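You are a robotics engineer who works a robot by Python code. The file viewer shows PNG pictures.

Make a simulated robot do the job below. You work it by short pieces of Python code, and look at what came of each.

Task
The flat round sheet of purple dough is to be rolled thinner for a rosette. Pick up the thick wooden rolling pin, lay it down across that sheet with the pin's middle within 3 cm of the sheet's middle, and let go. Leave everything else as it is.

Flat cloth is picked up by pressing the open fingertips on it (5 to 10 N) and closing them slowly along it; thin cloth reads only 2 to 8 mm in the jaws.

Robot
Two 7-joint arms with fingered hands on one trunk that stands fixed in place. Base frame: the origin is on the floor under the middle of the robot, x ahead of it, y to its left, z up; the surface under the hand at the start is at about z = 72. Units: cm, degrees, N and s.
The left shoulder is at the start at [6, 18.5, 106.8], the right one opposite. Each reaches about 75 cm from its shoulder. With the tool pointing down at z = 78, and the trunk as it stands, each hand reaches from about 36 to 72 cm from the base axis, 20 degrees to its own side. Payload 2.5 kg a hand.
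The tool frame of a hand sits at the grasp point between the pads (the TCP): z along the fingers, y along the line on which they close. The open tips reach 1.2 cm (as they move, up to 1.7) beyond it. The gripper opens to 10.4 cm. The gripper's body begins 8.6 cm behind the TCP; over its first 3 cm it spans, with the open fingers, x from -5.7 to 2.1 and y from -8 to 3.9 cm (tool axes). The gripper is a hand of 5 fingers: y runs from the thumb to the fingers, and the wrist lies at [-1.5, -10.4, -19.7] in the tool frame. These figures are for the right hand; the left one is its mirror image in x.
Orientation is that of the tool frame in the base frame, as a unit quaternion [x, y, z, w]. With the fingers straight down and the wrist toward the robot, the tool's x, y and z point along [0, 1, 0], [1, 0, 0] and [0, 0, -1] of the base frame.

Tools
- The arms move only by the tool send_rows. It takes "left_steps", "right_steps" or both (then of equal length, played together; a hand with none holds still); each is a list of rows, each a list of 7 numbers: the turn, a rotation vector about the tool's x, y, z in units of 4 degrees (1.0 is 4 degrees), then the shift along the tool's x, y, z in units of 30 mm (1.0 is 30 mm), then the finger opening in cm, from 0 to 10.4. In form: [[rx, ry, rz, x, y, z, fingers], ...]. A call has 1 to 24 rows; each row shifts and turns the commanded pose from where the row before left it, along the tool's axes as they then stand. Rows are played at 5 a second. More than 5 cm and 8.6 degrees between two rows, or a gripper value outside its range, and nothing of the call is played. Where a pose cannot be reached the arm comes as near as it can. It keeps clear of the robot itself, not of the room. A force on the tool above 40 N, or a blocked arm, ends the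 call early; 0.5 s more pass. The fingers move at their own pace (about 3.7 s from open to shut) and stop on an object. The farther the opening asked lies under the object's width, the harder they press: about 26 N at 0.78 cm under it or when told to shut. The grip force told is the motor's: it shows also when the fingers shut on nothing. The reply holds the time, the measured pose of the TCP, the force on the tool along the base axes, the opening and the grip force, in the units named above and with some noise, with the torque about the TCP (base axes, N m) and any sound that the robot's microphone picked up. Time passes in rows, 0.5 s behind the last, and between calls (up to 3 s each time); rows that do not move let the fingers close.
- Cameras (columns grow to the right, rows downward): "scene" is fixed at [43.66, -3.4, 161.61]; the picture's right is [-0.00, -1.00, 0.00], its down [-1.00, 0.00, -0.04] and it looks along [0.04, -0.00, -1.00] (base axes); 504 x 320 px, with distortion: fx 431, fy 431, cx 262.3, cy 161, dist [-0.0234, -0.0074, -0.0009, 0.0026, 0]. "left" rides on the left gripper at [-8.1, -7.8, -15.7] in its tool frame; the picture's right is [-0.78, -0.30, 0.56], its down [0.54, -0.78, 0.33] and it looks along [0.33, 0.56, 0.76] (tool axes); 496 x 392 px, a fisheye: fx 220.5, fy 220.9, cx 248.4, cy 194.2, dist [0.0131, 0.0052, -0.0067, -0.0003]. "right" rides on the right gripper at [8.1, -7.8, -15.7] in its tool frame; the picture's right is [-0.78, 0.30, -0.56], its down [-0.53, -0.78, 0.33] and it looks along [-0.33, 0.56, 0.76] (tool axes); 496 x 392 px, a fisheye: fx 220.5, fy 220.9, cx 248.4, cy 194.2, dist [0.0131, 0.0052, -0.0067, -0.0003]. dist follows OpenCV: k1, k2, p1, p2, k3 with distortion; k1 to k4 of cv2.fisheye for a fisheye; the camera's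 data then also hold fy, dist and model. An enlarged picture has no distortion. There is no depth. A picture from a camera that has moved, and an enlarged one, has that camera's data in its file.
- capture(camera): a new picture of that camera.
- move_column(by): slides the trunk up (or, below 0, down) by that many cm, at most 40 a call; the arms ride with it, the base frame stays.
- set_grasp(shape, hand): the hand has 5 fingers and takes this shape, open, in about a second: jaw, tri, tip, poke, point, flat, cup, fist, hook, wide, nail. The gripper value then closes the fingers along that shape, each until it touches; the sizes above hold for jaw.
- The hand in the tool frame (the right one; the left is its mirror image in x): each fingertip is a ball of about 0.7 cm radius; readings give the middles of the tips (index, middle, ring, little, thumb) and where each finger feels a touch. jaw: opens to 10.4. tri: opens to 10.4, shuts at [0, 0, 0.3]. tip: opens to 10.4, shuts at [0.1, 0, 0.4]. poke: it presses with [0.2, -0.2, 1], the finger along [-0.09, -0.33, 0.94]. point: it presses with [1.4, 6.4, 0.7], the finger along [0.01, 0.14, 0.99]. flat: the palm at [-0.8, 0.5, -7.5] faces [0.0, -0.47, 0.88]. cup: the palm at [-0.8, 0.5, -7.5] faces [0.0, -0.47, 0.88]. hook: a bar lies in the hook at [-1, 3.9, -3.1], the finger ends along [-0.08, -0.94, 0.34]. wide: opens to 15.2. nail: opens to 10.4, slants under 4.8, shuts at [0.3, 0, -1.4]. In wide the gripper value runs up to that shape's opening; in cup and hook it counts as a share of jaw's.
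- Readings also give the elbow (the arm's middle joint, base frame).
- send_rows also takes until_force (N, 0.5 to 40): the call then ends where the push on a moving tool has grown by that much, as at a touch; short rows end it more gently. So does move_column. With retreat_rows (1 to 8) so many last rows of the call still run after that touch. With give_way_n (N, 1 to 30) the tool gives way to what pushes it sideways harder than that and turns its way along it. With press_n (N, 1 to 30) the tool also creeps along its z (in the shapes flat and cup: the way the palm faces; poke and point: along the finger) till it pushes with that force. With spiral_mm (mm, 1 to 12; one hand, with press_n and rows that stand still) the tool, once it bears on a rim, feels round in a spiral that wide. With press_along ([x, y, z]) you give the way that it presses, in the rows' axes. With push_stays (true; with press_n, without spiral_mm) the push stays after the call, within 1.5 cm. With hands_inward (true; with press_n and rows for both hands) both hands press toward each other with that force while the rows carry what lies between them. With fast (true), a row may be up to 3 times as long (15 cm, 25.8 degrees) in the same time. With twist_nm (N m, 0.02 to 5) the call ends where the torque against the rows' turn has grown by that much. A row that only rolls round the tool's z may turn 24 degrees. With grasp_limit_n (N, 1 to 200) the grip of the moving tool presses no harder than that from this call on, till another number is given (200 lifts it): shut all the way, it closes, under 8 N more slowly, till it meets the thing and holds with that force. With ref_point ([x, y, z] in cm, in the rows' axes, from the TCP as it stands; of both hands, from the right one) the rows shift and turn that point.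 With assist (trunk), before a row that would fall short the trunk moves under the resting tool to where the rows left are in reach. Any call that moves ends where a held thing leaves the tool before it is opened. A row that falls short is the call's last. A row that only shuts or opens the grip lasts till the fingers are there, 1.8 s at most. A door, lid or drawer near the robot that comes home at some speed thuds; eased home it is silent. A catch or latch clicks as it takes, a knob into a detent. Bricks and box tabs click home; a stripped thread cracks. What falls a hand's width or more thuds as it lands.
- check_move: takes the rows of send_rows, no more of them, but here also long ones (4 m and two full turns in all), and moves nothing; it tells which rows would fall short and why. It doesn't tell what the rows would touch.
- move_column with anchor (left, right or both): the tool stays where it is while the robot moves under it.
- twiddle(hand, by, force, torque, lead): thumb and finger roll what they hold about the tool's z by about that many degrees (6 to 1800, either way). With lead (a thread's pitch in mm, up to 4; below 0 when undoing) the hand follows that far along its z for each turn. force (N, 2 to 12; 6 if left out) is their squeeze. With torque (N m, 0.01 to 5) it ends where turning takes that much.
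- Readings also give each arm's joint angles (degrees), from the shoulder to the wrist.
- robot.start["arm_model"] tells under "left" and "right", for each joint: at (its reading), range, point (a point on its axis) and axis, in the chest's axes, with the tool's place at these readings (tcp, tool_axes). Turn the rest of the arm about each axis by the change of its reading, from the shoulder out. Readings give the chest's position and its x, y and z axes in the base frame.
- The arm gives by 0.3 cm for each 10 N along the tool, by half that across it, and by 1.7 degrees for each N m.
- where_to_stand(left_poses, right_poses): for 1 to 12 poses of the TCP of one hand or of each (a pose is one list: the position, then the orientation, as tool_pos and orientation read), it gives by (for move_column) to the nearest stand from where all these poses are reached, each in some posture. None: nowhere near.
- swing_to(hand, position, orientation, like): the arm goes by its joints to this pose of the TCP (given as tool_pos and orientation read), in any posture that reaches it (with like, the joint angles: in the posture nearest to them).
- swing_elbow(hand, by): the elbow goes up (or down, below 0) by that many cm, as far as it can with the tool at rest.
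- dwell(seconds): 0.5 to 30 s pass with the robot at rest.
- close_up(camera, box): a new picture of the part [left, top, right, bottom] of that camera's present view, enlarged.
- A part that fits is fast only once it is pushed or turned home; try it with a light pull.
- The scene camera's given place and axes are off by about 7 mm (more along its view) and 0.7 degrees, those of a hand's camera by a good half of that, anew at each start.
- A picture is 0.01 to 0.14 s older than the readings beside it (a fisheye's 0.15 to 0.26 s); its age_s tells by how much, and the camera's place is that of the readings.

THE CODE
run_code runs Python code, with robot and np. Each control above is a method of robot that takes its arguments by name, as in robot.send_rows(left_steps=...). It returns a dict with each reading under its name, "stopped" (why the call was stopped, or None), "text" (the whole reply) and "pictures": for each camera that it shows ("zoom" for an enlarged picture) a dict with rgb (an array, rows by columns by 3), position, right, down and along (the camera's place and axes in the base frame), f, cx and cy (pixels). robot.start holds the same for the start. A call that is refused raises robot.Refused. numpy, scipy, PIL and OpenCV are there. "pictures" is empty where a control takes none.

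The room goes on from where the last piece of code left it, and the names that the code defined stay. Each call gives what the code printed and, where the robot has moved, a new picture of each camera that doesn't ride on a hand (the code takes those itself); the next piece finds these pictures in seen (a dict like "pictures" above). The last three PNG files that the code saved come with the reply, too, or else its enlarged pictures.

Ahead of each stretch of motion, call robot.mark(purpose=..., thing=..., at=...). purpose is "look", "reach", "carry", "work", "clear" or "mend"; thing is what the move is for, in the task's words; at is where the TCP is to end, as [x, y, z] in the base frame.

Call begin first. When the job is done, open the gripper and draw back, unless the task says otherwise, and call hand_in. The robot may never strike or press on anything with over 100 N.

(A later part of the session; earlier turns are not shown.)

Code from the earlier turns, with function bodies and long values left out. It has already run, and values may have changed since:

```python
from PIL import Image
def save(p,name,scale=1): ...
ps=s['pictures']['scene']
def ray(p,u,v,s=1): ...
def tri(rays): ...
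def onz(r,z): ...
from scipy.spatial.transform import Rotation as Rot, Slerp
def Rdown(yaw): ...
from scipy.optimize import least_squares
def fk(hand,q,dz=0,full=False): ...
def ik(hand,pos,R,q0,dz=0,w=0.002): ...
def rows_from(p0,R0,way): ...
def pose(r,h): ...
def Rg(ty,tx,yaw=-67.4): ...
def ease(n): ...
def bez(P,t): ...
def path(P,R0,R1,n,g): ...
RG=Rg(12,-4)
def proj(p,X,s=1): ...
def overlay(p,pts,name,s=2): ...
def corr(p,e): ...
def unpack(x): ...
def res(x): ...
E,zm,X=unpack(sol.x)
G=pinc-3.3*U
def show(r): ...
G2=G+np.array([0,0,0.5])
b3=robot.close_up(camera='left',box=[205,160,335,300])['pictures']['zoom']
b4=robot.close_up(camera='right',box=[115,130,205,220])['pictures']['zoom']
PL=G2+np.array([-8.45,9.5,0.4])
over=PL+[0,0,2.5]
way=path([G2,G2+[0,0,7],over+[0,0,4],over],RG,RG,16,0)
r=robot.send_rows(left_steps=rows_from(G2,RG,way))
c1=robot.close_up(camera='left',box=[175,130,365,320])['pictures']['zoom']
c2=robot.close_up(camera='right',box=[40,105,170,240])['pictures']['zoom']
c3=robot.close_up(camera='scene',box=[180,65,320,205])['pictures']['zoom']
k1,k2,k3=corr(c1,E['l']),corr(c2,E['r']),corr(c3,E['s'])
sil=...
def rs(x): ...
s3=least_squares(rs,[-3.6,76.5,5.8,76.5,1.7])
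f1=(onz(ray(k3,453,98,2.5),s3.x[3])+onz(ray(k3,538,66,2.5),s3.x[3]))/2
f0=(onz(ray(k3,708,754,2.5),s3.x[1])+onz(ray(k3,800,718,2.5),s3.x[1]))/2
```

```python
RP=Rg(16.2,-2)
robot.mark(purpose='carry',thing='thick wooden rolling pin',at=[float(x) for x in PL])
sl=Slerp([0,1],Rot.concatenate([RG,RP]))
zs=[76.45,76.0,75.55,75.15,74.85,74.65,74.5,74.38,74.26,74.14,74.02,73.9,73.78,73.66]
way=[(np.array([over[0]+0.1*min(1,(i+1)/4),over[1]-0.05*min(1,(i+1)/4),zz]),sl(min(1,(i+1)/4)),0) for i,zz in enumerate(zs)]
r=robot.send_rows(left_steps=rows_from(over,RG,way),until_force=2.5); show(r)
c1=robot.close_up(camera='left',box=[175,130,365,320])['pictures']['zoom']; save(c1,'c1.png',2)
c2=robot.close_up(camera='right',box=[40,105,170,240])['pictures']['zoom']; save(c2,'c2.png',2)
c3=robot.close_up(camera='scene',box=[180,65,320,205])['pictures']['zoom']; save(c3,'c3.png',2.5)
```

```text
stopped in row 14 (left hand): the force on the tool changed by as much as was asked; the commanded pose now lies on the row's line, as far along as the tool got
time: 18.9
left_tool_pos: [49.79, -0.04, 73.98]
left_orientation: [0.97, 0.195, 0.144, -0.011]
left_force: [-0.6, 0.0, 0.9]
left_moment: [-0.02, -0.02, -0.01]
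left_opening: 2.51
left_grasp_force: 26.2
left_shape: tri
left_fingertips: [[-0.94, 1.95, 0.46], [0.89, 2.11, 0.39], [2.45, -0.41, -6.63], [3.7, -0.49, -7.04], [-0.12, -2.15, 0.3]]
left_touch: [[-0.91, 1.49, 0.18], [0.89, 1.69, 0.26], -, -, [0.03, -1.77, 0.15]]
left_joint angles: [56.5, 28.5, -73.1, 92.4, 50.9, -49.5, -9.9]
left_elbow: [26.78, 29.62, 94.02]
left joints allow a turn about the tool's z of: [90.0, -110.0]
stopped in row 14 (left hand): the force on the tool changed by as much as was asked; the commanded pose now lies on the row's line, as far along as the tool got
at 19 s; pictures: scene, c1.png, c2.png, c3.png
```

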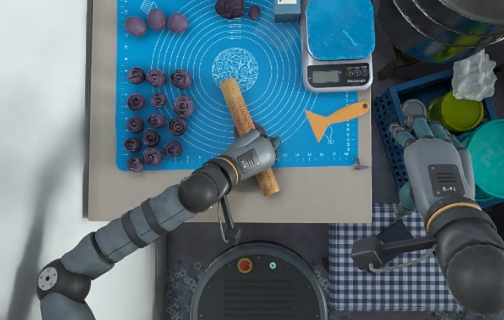

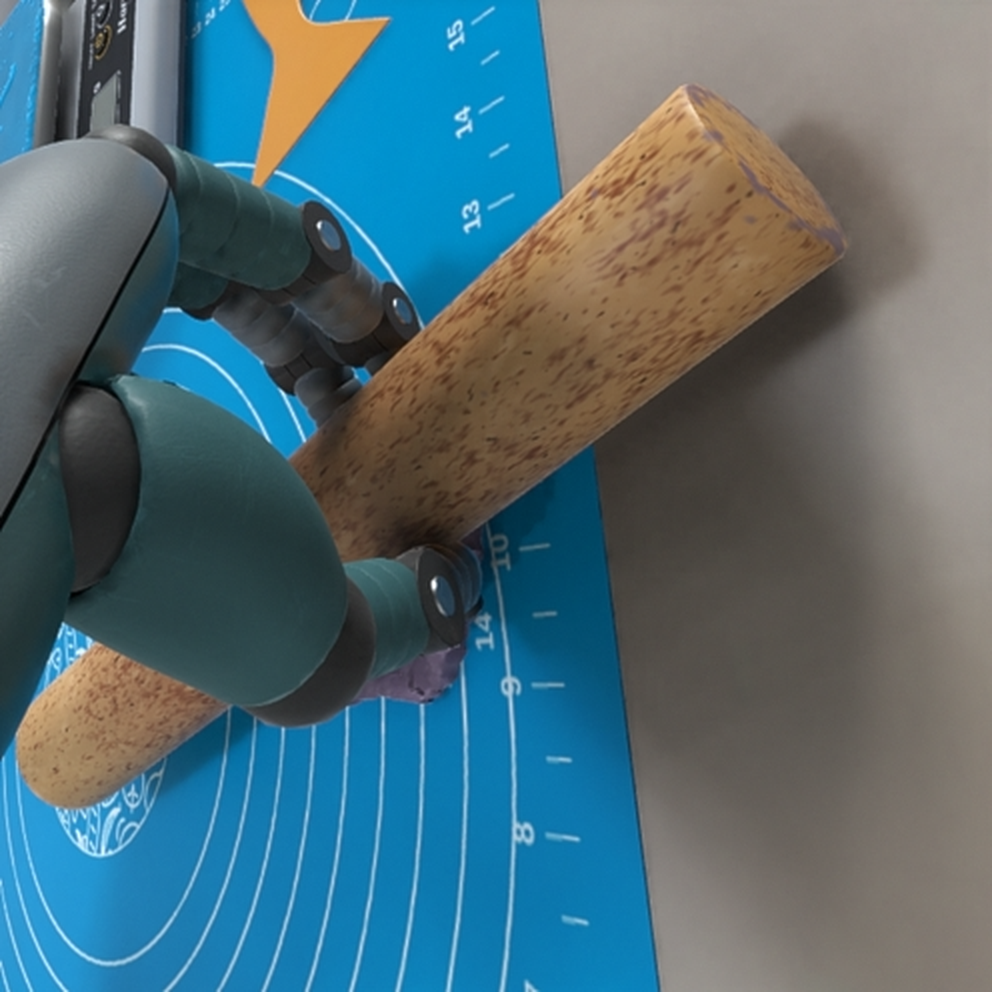

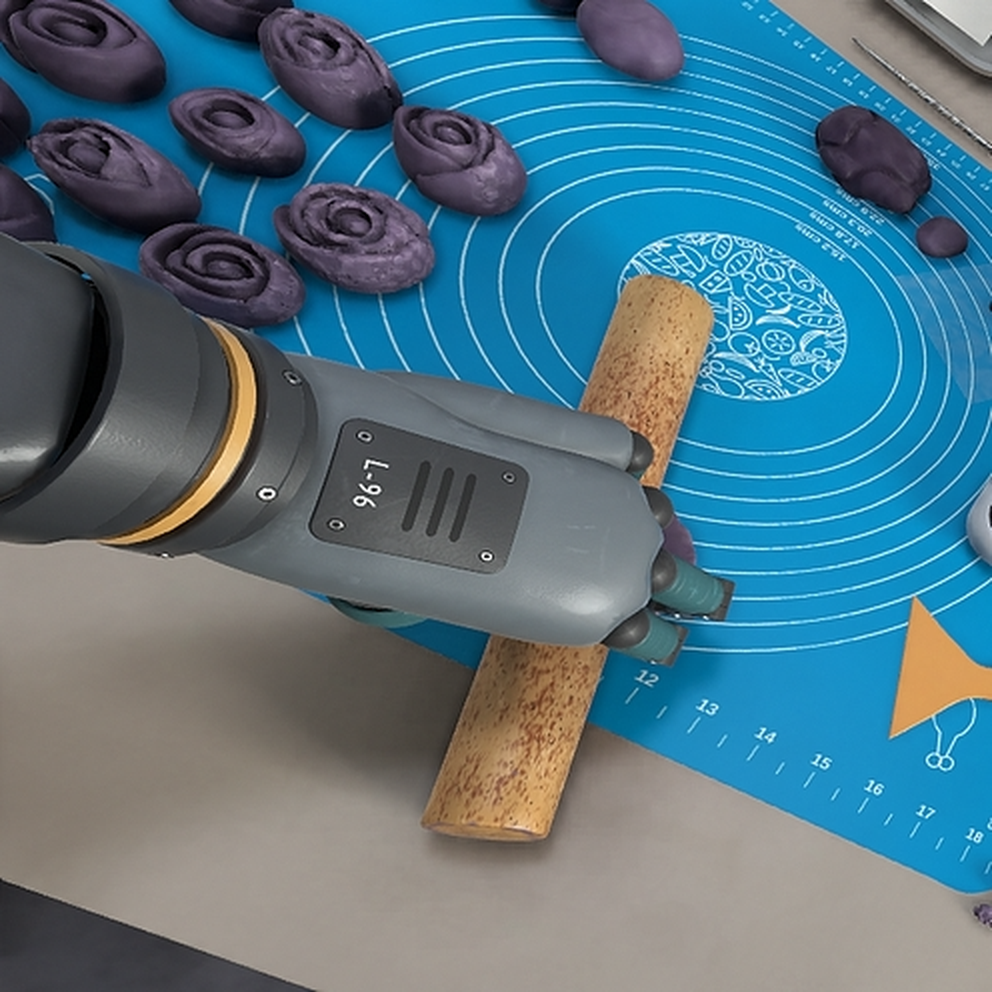

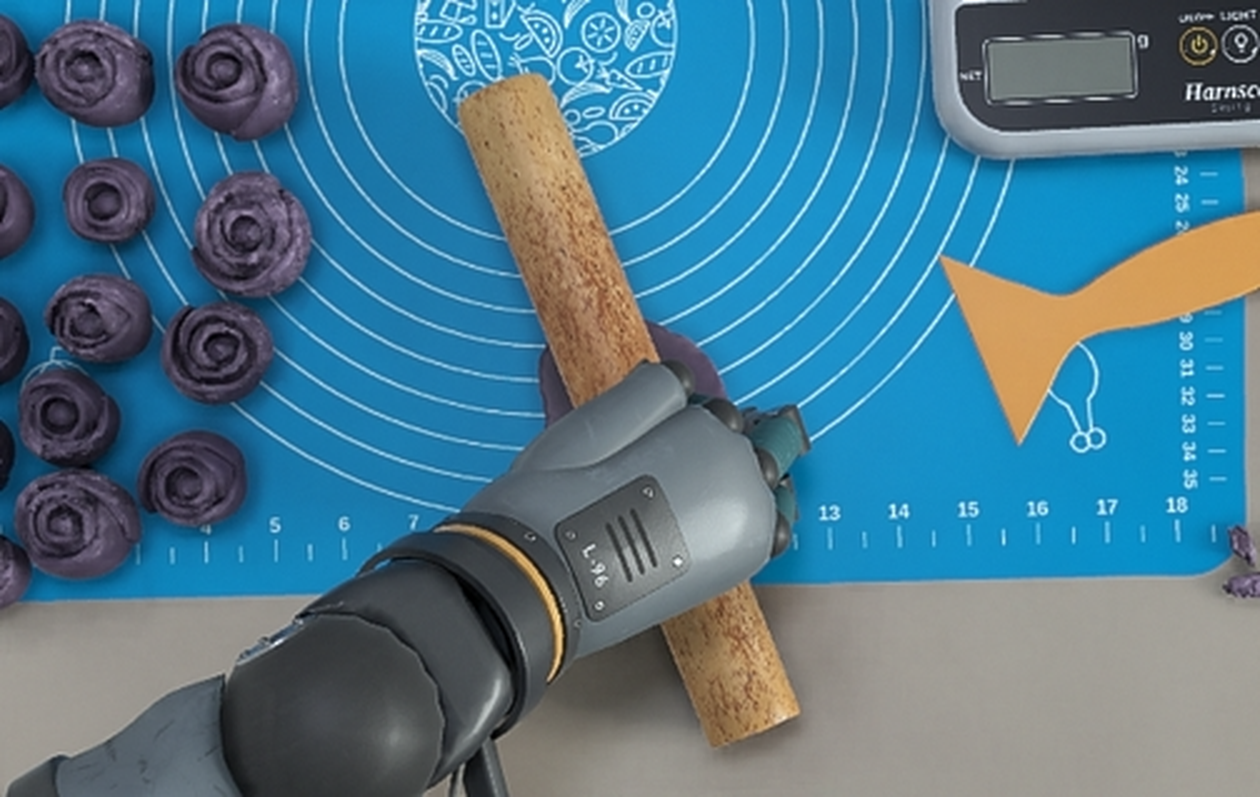

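```python
pp,Rp=pose(r,'left'); END=np.array([46.5,11.0,91.0])
robot.mark(purpose='clear',thing='thick wooden rolling pin',at=[float(x) for x in END])
r=robot.send_rows(left_steps=[[0,0,0,0,0,0,g] for g in (2.4,2.8,3.2,3.6,4.0,4.5,5.0)]); show(r)
c1=robot.close_up(camera='left',box=[175,130,365,320])['pictures']['zoom']; save(c1,'c1.png',2)
c3=robot.close_up(camera='scene',box=[180,65,320,205])['pictures']['zoom']; save(c3,'c3.png',2.5)
```

```text
None
time: 21.5
left_tool_pos: [49.86, -0.14, 73.8]
left_orientation: [0.97, 0.195, 0.144, -0.011]
left_force: [0.2, -0.7, 0.4]
left_mean force: [0.32, 0.03, 0.08]
left_moment: [0.0, -0.01, 0.01]
left_opening: 4.89
left_grasp_force: 0.1
left_shape: tri
left_fingertips: [[-0.88, 3.25, 0.36], [0.85, 3.2, 0.48], [2.45, -0.65, -5.5], [3.54, -0.79, -6.16], [0.0, -3.26, 0.23]]
left_joint angles: [56.4, 28.5, -73.1, 92.5, 50.6, -49.6, -9.7]
left_elbow: [26.78, 29.62, 94.02]
left joints allow a turn about the tool's z of: [90.0, -110.0]
at 22 s; pictures: scene, c1.png, c3.png
```

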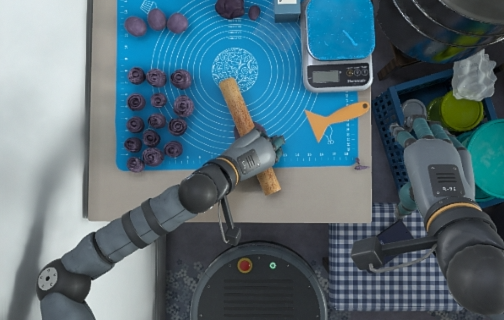

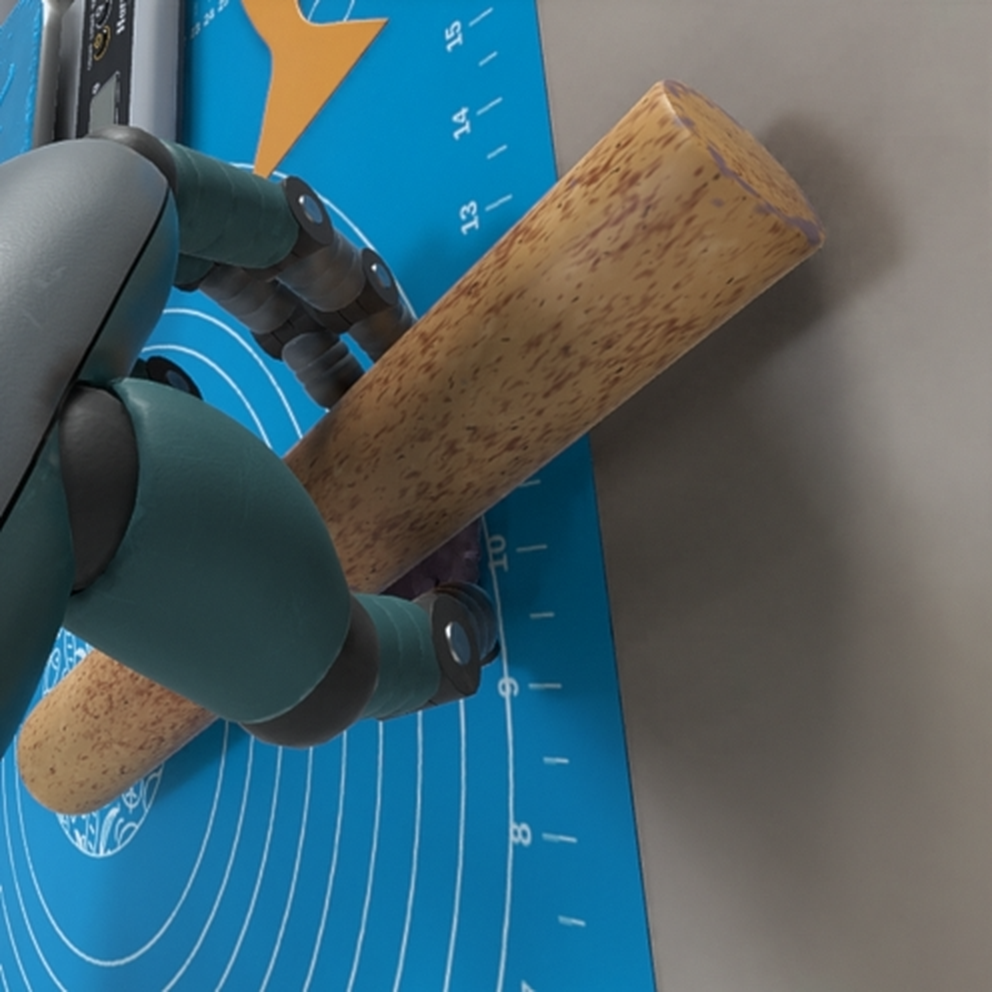

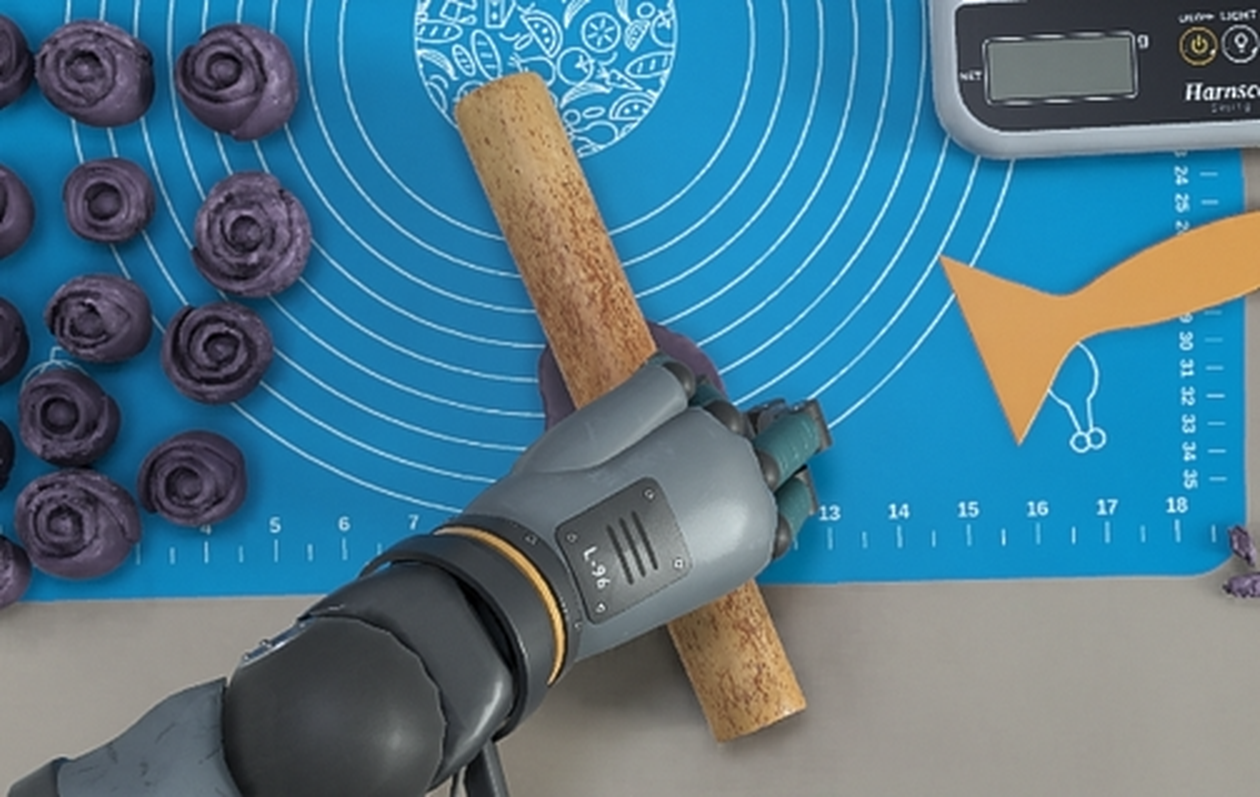

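```python
pp,Rp=pose(r,'left'); RE=Rg(8,0,-45)
sl=Slerp([0,1],Rot.concatenate([Rp,RE]))
way=[(bez([pp,pp+[0,0,8],pp+[-1,0,15],END],t),sl(min(1,t*t)),min(10.4,5.2+0.4*i)) for i,t in enumerate(ease(15))]
rows=rows_from(pp,Rp,way)
c=robot.check_move(left_steps=rows); print(c['text'])
if c['text'].startswith('every row'):
    r=robot.send_rows(left_steps=rows); show(r)
d2=robot.close_up(camera='right',box=[40,105,170,240])['pictures']['zoom']; save(d2,'d2.png',2)
d3=robot.close_up(camera='scene',box=[180,65,320,205])['pictures']['zoom']; save(d3,'d3.png',2.5)
```

```text
every row is in reach
left fingertips at the last pose, as now bent (base frame): [[48.1, 8.2, 90.6], [49.3, 9.4, 90.8], [47.2, 12.8, 96.9], [47.8, 13.6, 97.7], [44.2, 13.3, 90.8]]
stopped in row 11 (left hand): the arm was blocked (forearm on something outside); the commanded pose is now the measured one
time: 24.8
left_tool_pos: [48.27, 0.66, 86.73]
left_orientation: [0.959, 0.263, 0.108, -0.011]
left_force: [0.6, -0.5, 1.4]
left_moment: [-0.01, 0.03, 0.02]
left_opening: 9.27
left_grasp_force: 0.0
left_shape: tri
left_fingertips: [[-0.82, 5.24, 0.4], [0.88, 5.31, 0.35], [2.45, -0.65, -5.5], [3.54, -0.79, -6.16], [0.03, -5.36, 0.28]]
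left_joint angles: [68.6, 30.5, -64.5, 104.7, 59.0, -70.2, 4.5]
left_elbow: [28.75, 30.77, 98.76]
left joints allow a turn about the tool's z of: [120.0, -80.0]
the left forearm leant on something, up to 39 N
hardest press of base, trunk or arm so far: 39 N
stops so far: 1
stopped in row 11 (left hand): the arm was blocked (forearm on something outside); the commanded pose is now the measured one
at 25 s; hardest press of base, trunk or arm so far: 39 N; pictures: scene, d2.png, d3.png
```

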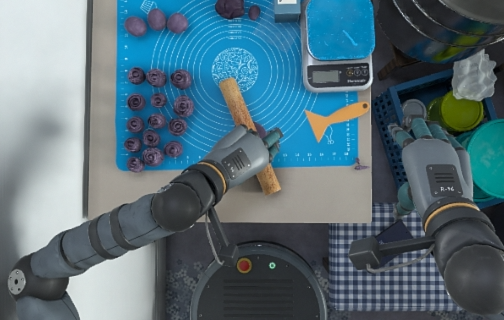

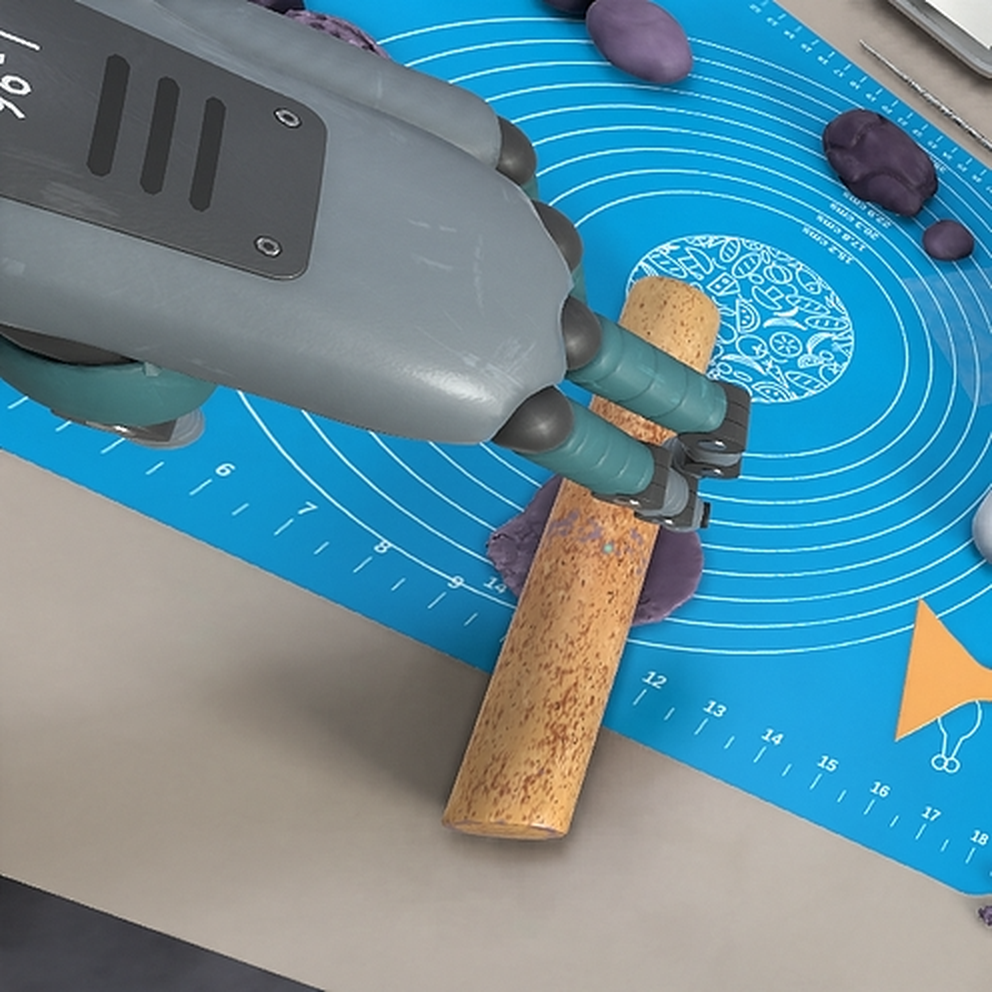

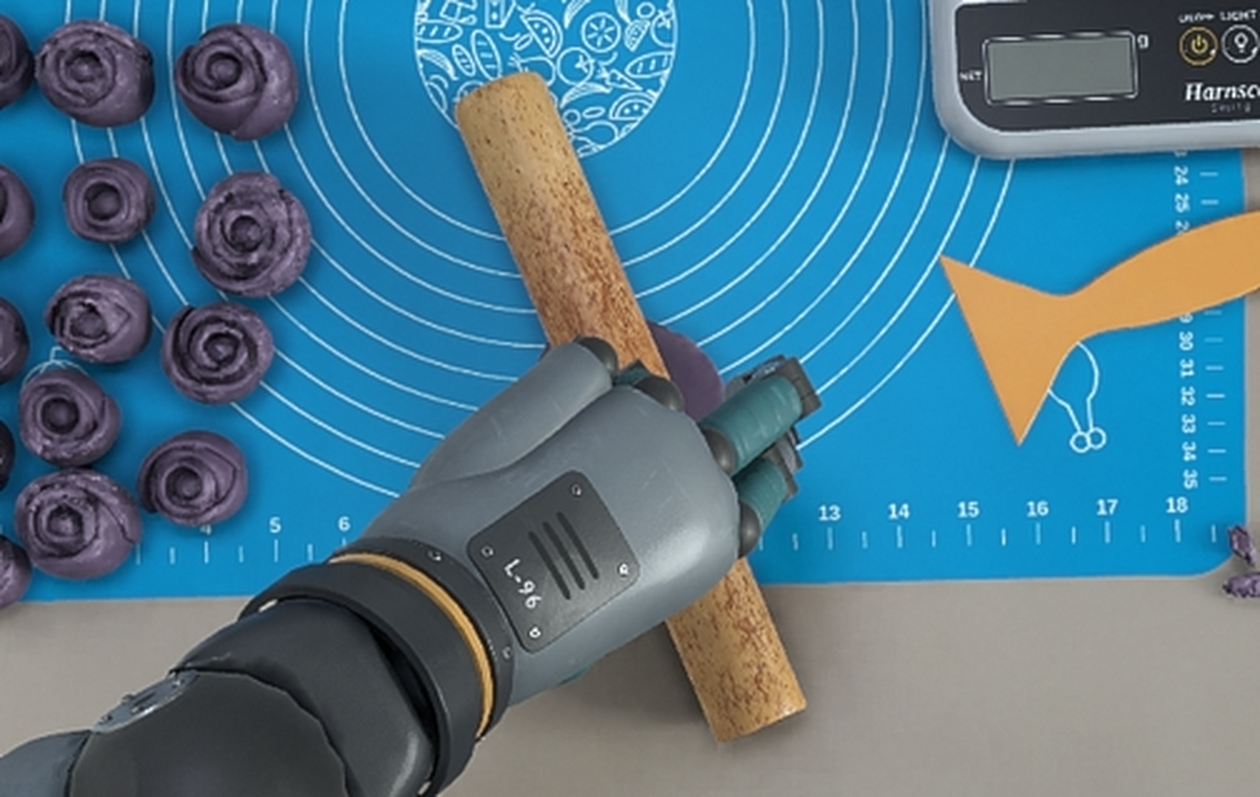

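```python
w=robot.close_up(camera='scene',box=[0,230,110,320])['pictures']['zoom']; save(w,'w.png',2)
rr=robot.capture(camera='right')['pictures']['right']; save(rr,'right.png',2)
ll=robot.capture(camera='left')['pictures']['left']; save(ll,'left.png',2)
r=robot.dwell(seconds=1); print(r['text'])
k3=corr(d3,E['s'])
f1=(onz(ray(k3,455,106,2.5),73.6)+onz(ray(k3,538,72,2.5),73.6))/2; f0=(onz(ray(k3,718,742,2.5),73.6)+onz(ray(k3,806,708,2.5),73.6))/2
print(f0,f1,(f0+f1)/2)
```

```text
time: 25.8
left_tool_pos: [48.24, 0.66, 86.74]
left_orientation: [0.958, 0.263, 0.109, -0.011]
left_force: [-0.5, -0.8, 0.0]
left_mean force: [-0.27, -0.03, 0.1]
left_moment: [0.01, 0.0, 0.01]
left_opening: 9.27
left_grasp_force: 0.1
left_shape: tri
left_fingertips: [[-0.82, 5.24, 0.4], [0.88, 5.31, 0.35], [2.45, -0.65, -5.5], [3.54, -0.79, -6.16], [0.03, -5.36, 0.28]]
left_joint angles: [68.4, 30.9, -64.4, 105.1, 59.0, -70.1, 4.5]
left_elbow: [28.55, 30.78, 98.82]
right_tool_pos: [45.24, -20.98, 102.17]
right_orientation: [0.708, 0.707, 0.001, 0.0]
right_force: [0.2, 0.1, -0.1]
right_mean force: [-0.04, -0.15, -0.05]
right_moment: [-0.02, 0.0, 0.01]
right_opening: 10.37
right_grasp_force: 0.0
right_shape: jaw
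right_fingertips: [[0.57, 5.89, 0.32], [-1.04, 5.85, 0.37], [-2.82, 5.97, 0.01], [-4.3, 5.66, -1.9], [-0.01, -5.87, 0.26]]
right_joint angles: [88.8, 55.9, -53.2, 112.9, -107.7, 101.0, -131.4]
right_elbow: [22.25, -40.2, 107.63]
trunk travel left (down, up): [-62.3, 22.7]
chest position: [0.54, -0.07, 106.82]
chest axes: [[1.0, -0.0001, -0.0039], [0.0001, 1.0, 0.0008], [0.0039, -0.0008, 1.0]]
hardest press of base, trunk or arm so far: 39 N
stops so far: 1
[41.26 -3.69 73.6 ] [64.67   6.105 73.6  ] [52.965   1.2075 73.6   ]
at 26 s; hardest press of base, trunk or arm so far: 39 N; pictures: scene, w.png, right.png, left.png
```

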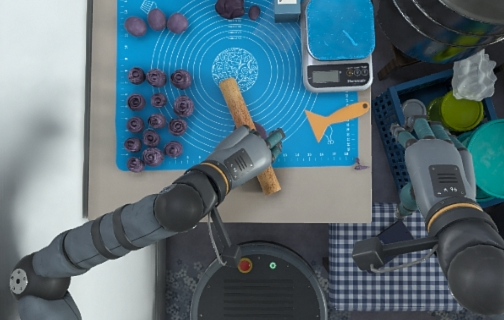

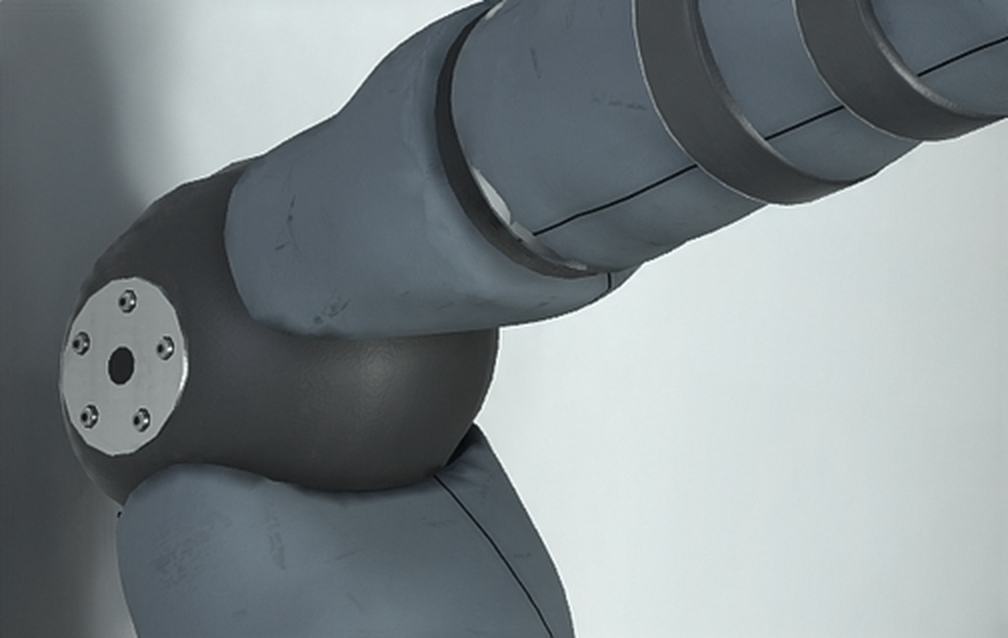

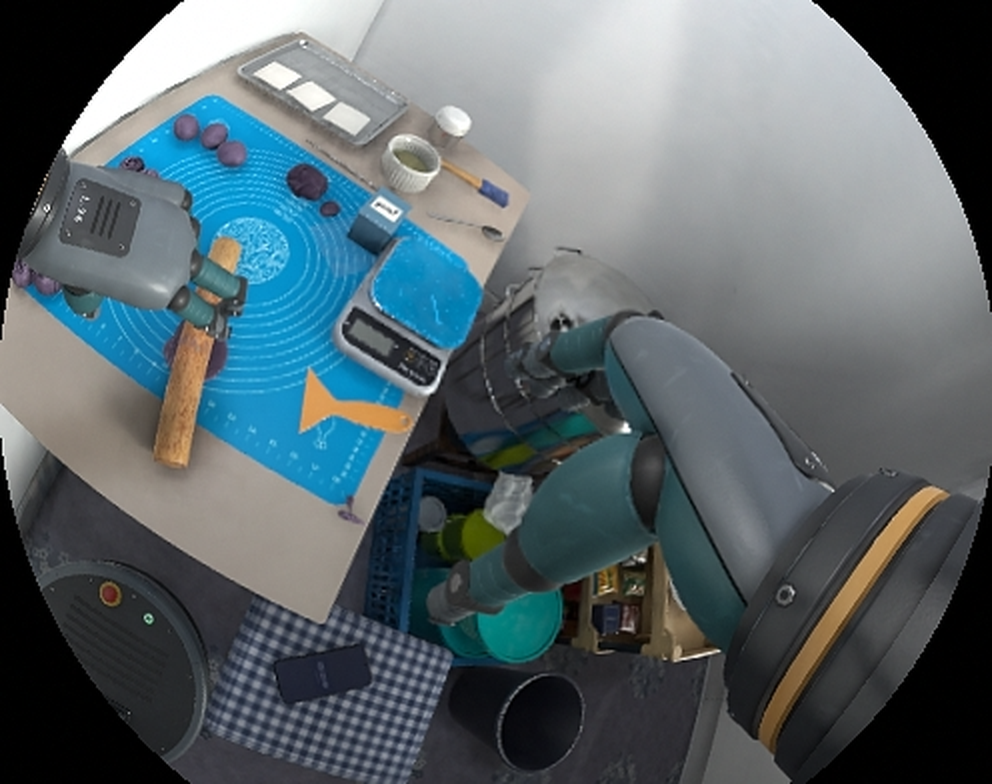

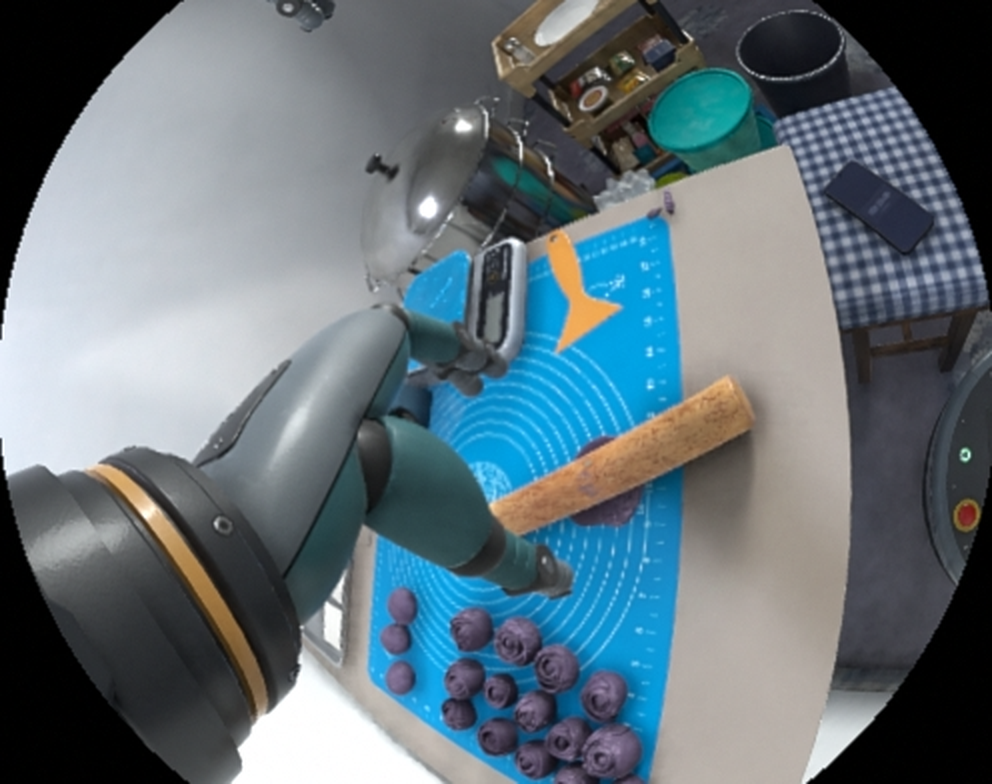

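```python
robot.mark(purpose='mend',thing='left elbow at the wall',at=[float(x) for x in r['left_tool_pos']])
r=robot.swing_elbow(hand='left',by=-4); show(r)
d3=robot.close_up(camera='scene',box=[180,65,320,205])['pictures']['zoom']; save(d3,'d3.png',2.5)
d1=robot.close_up(camera='left',box=[215,165,395,305])['pictures']['zoom']; save(d1,'d1.png',2)
now=robot.capture(camera='scene')['pictures']['scene']
Image.fromarray(np.vstack([ps['rgb'][:230],now['rgb'][:230]])).resize((1008,920),Image.LANCZOS).save('cmp.png')
```

```text
None
time: 26.8
left_tool_pos: [48.24, 0.67, 86.74]
left_orientation: [0.958, 0.263, 0.109, -0.011]
left_force: [-0.1, 0.3, -0.7]
left_moment: [0.0, -0.03, 0.01]
left_opening: 9.27
left_grasp_force: 0.0
left_shape: tri
left_fingertips: [[-0.82, 5.24, 0.4], [0.88, 5.31, 0.35], [2.45, -0.65, -5.5], [3.54, -0.79, -6.16], [0.03, -5.36, 0.28]]
left_joint angles: [59.0, 25.8, -51.9, 105.1, 53.2, -78.5, -1.4]
left_elbow: [28.45, 28.79, 95.13]
hardest press of base, trunk or arm so far: 39 N
stops so far: 1
at 27 s; hardest press of base, trunk or arm so far: 39 N; pictures: scene, d3.png, d1.png, cmp.png
```

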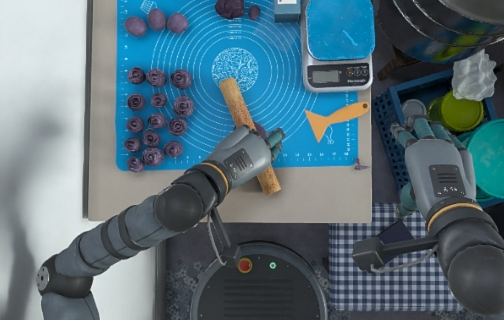

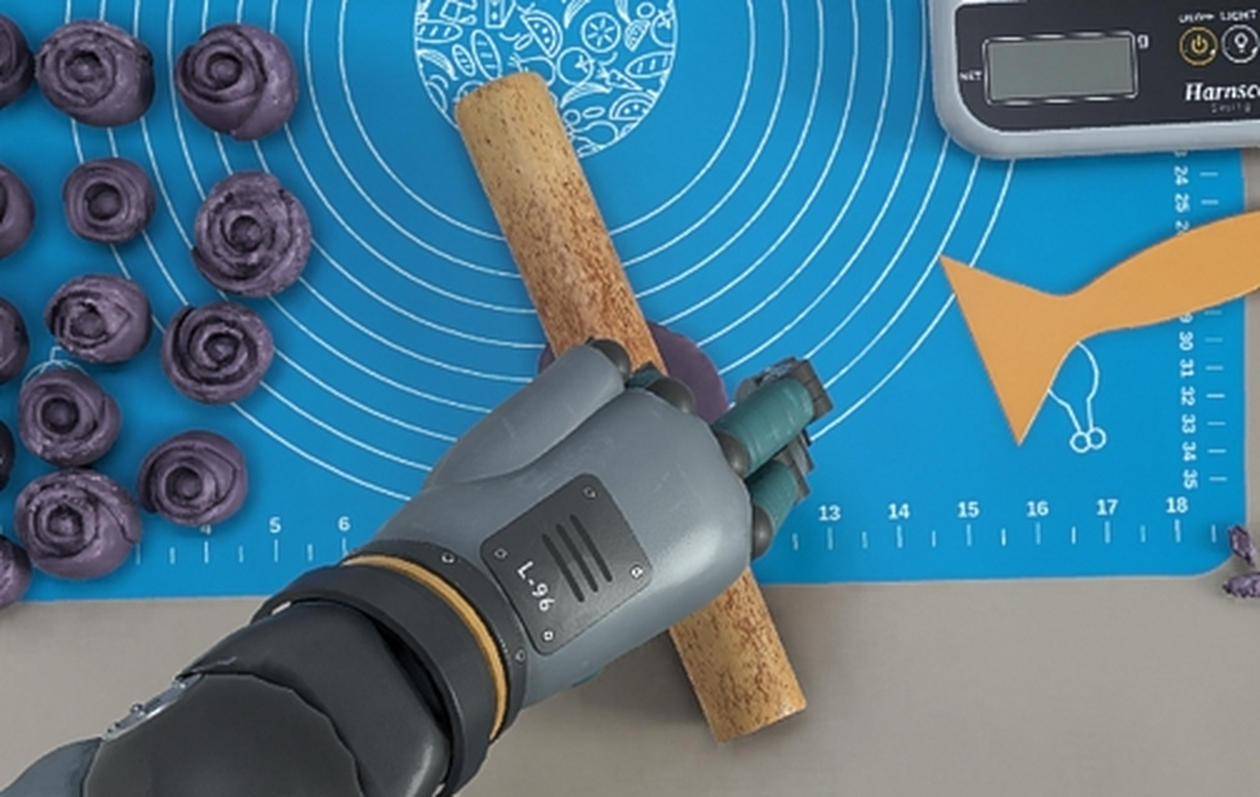

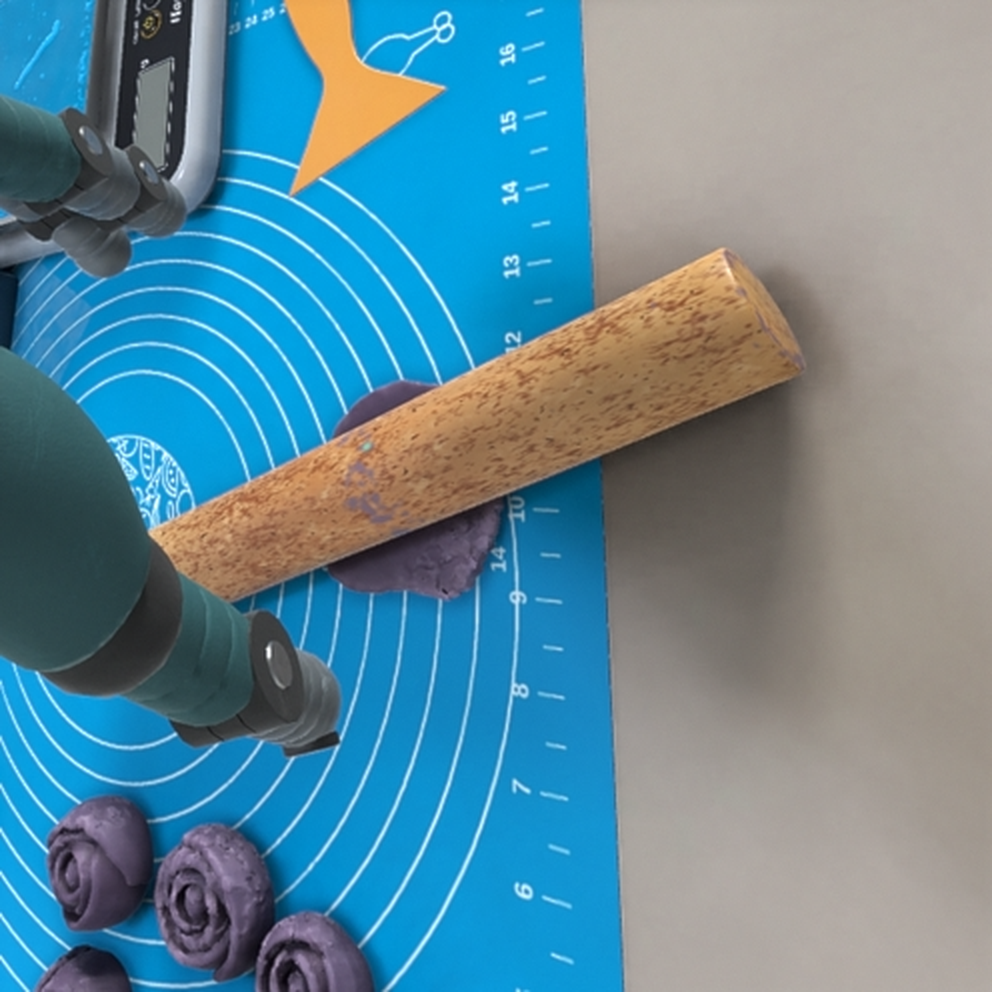

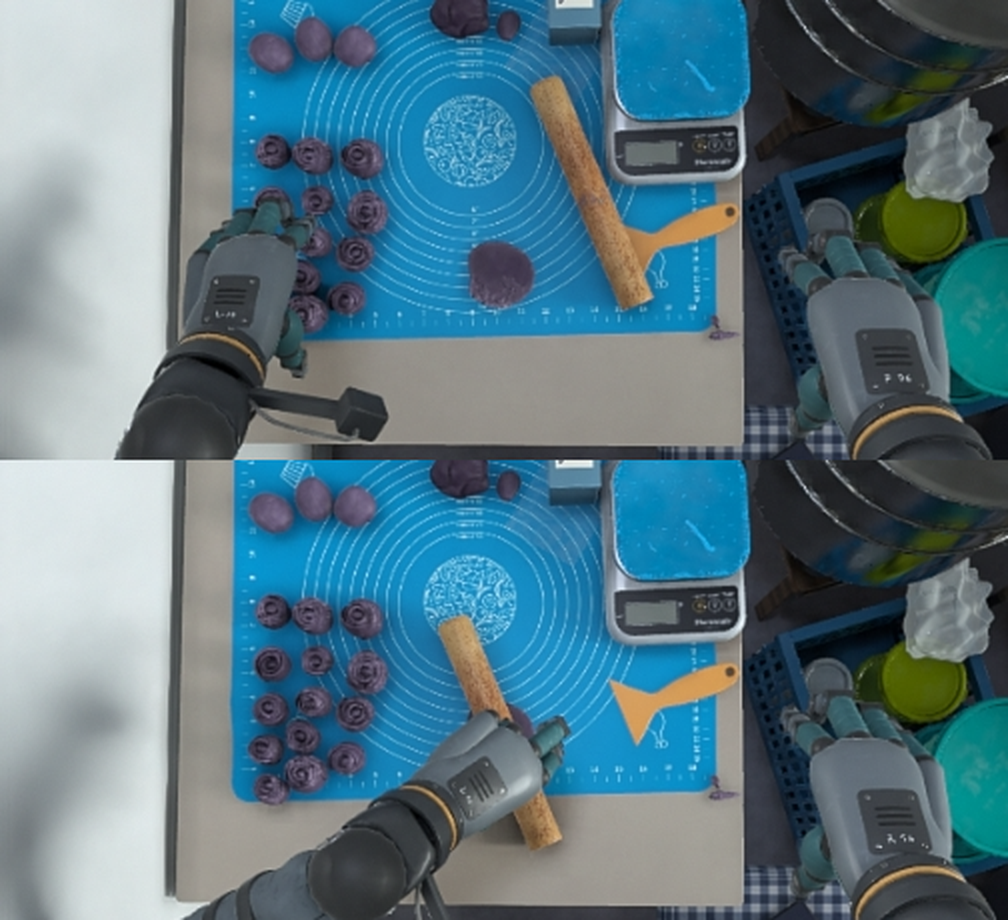

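Request:
hand_in()

```text
Handed in.
```

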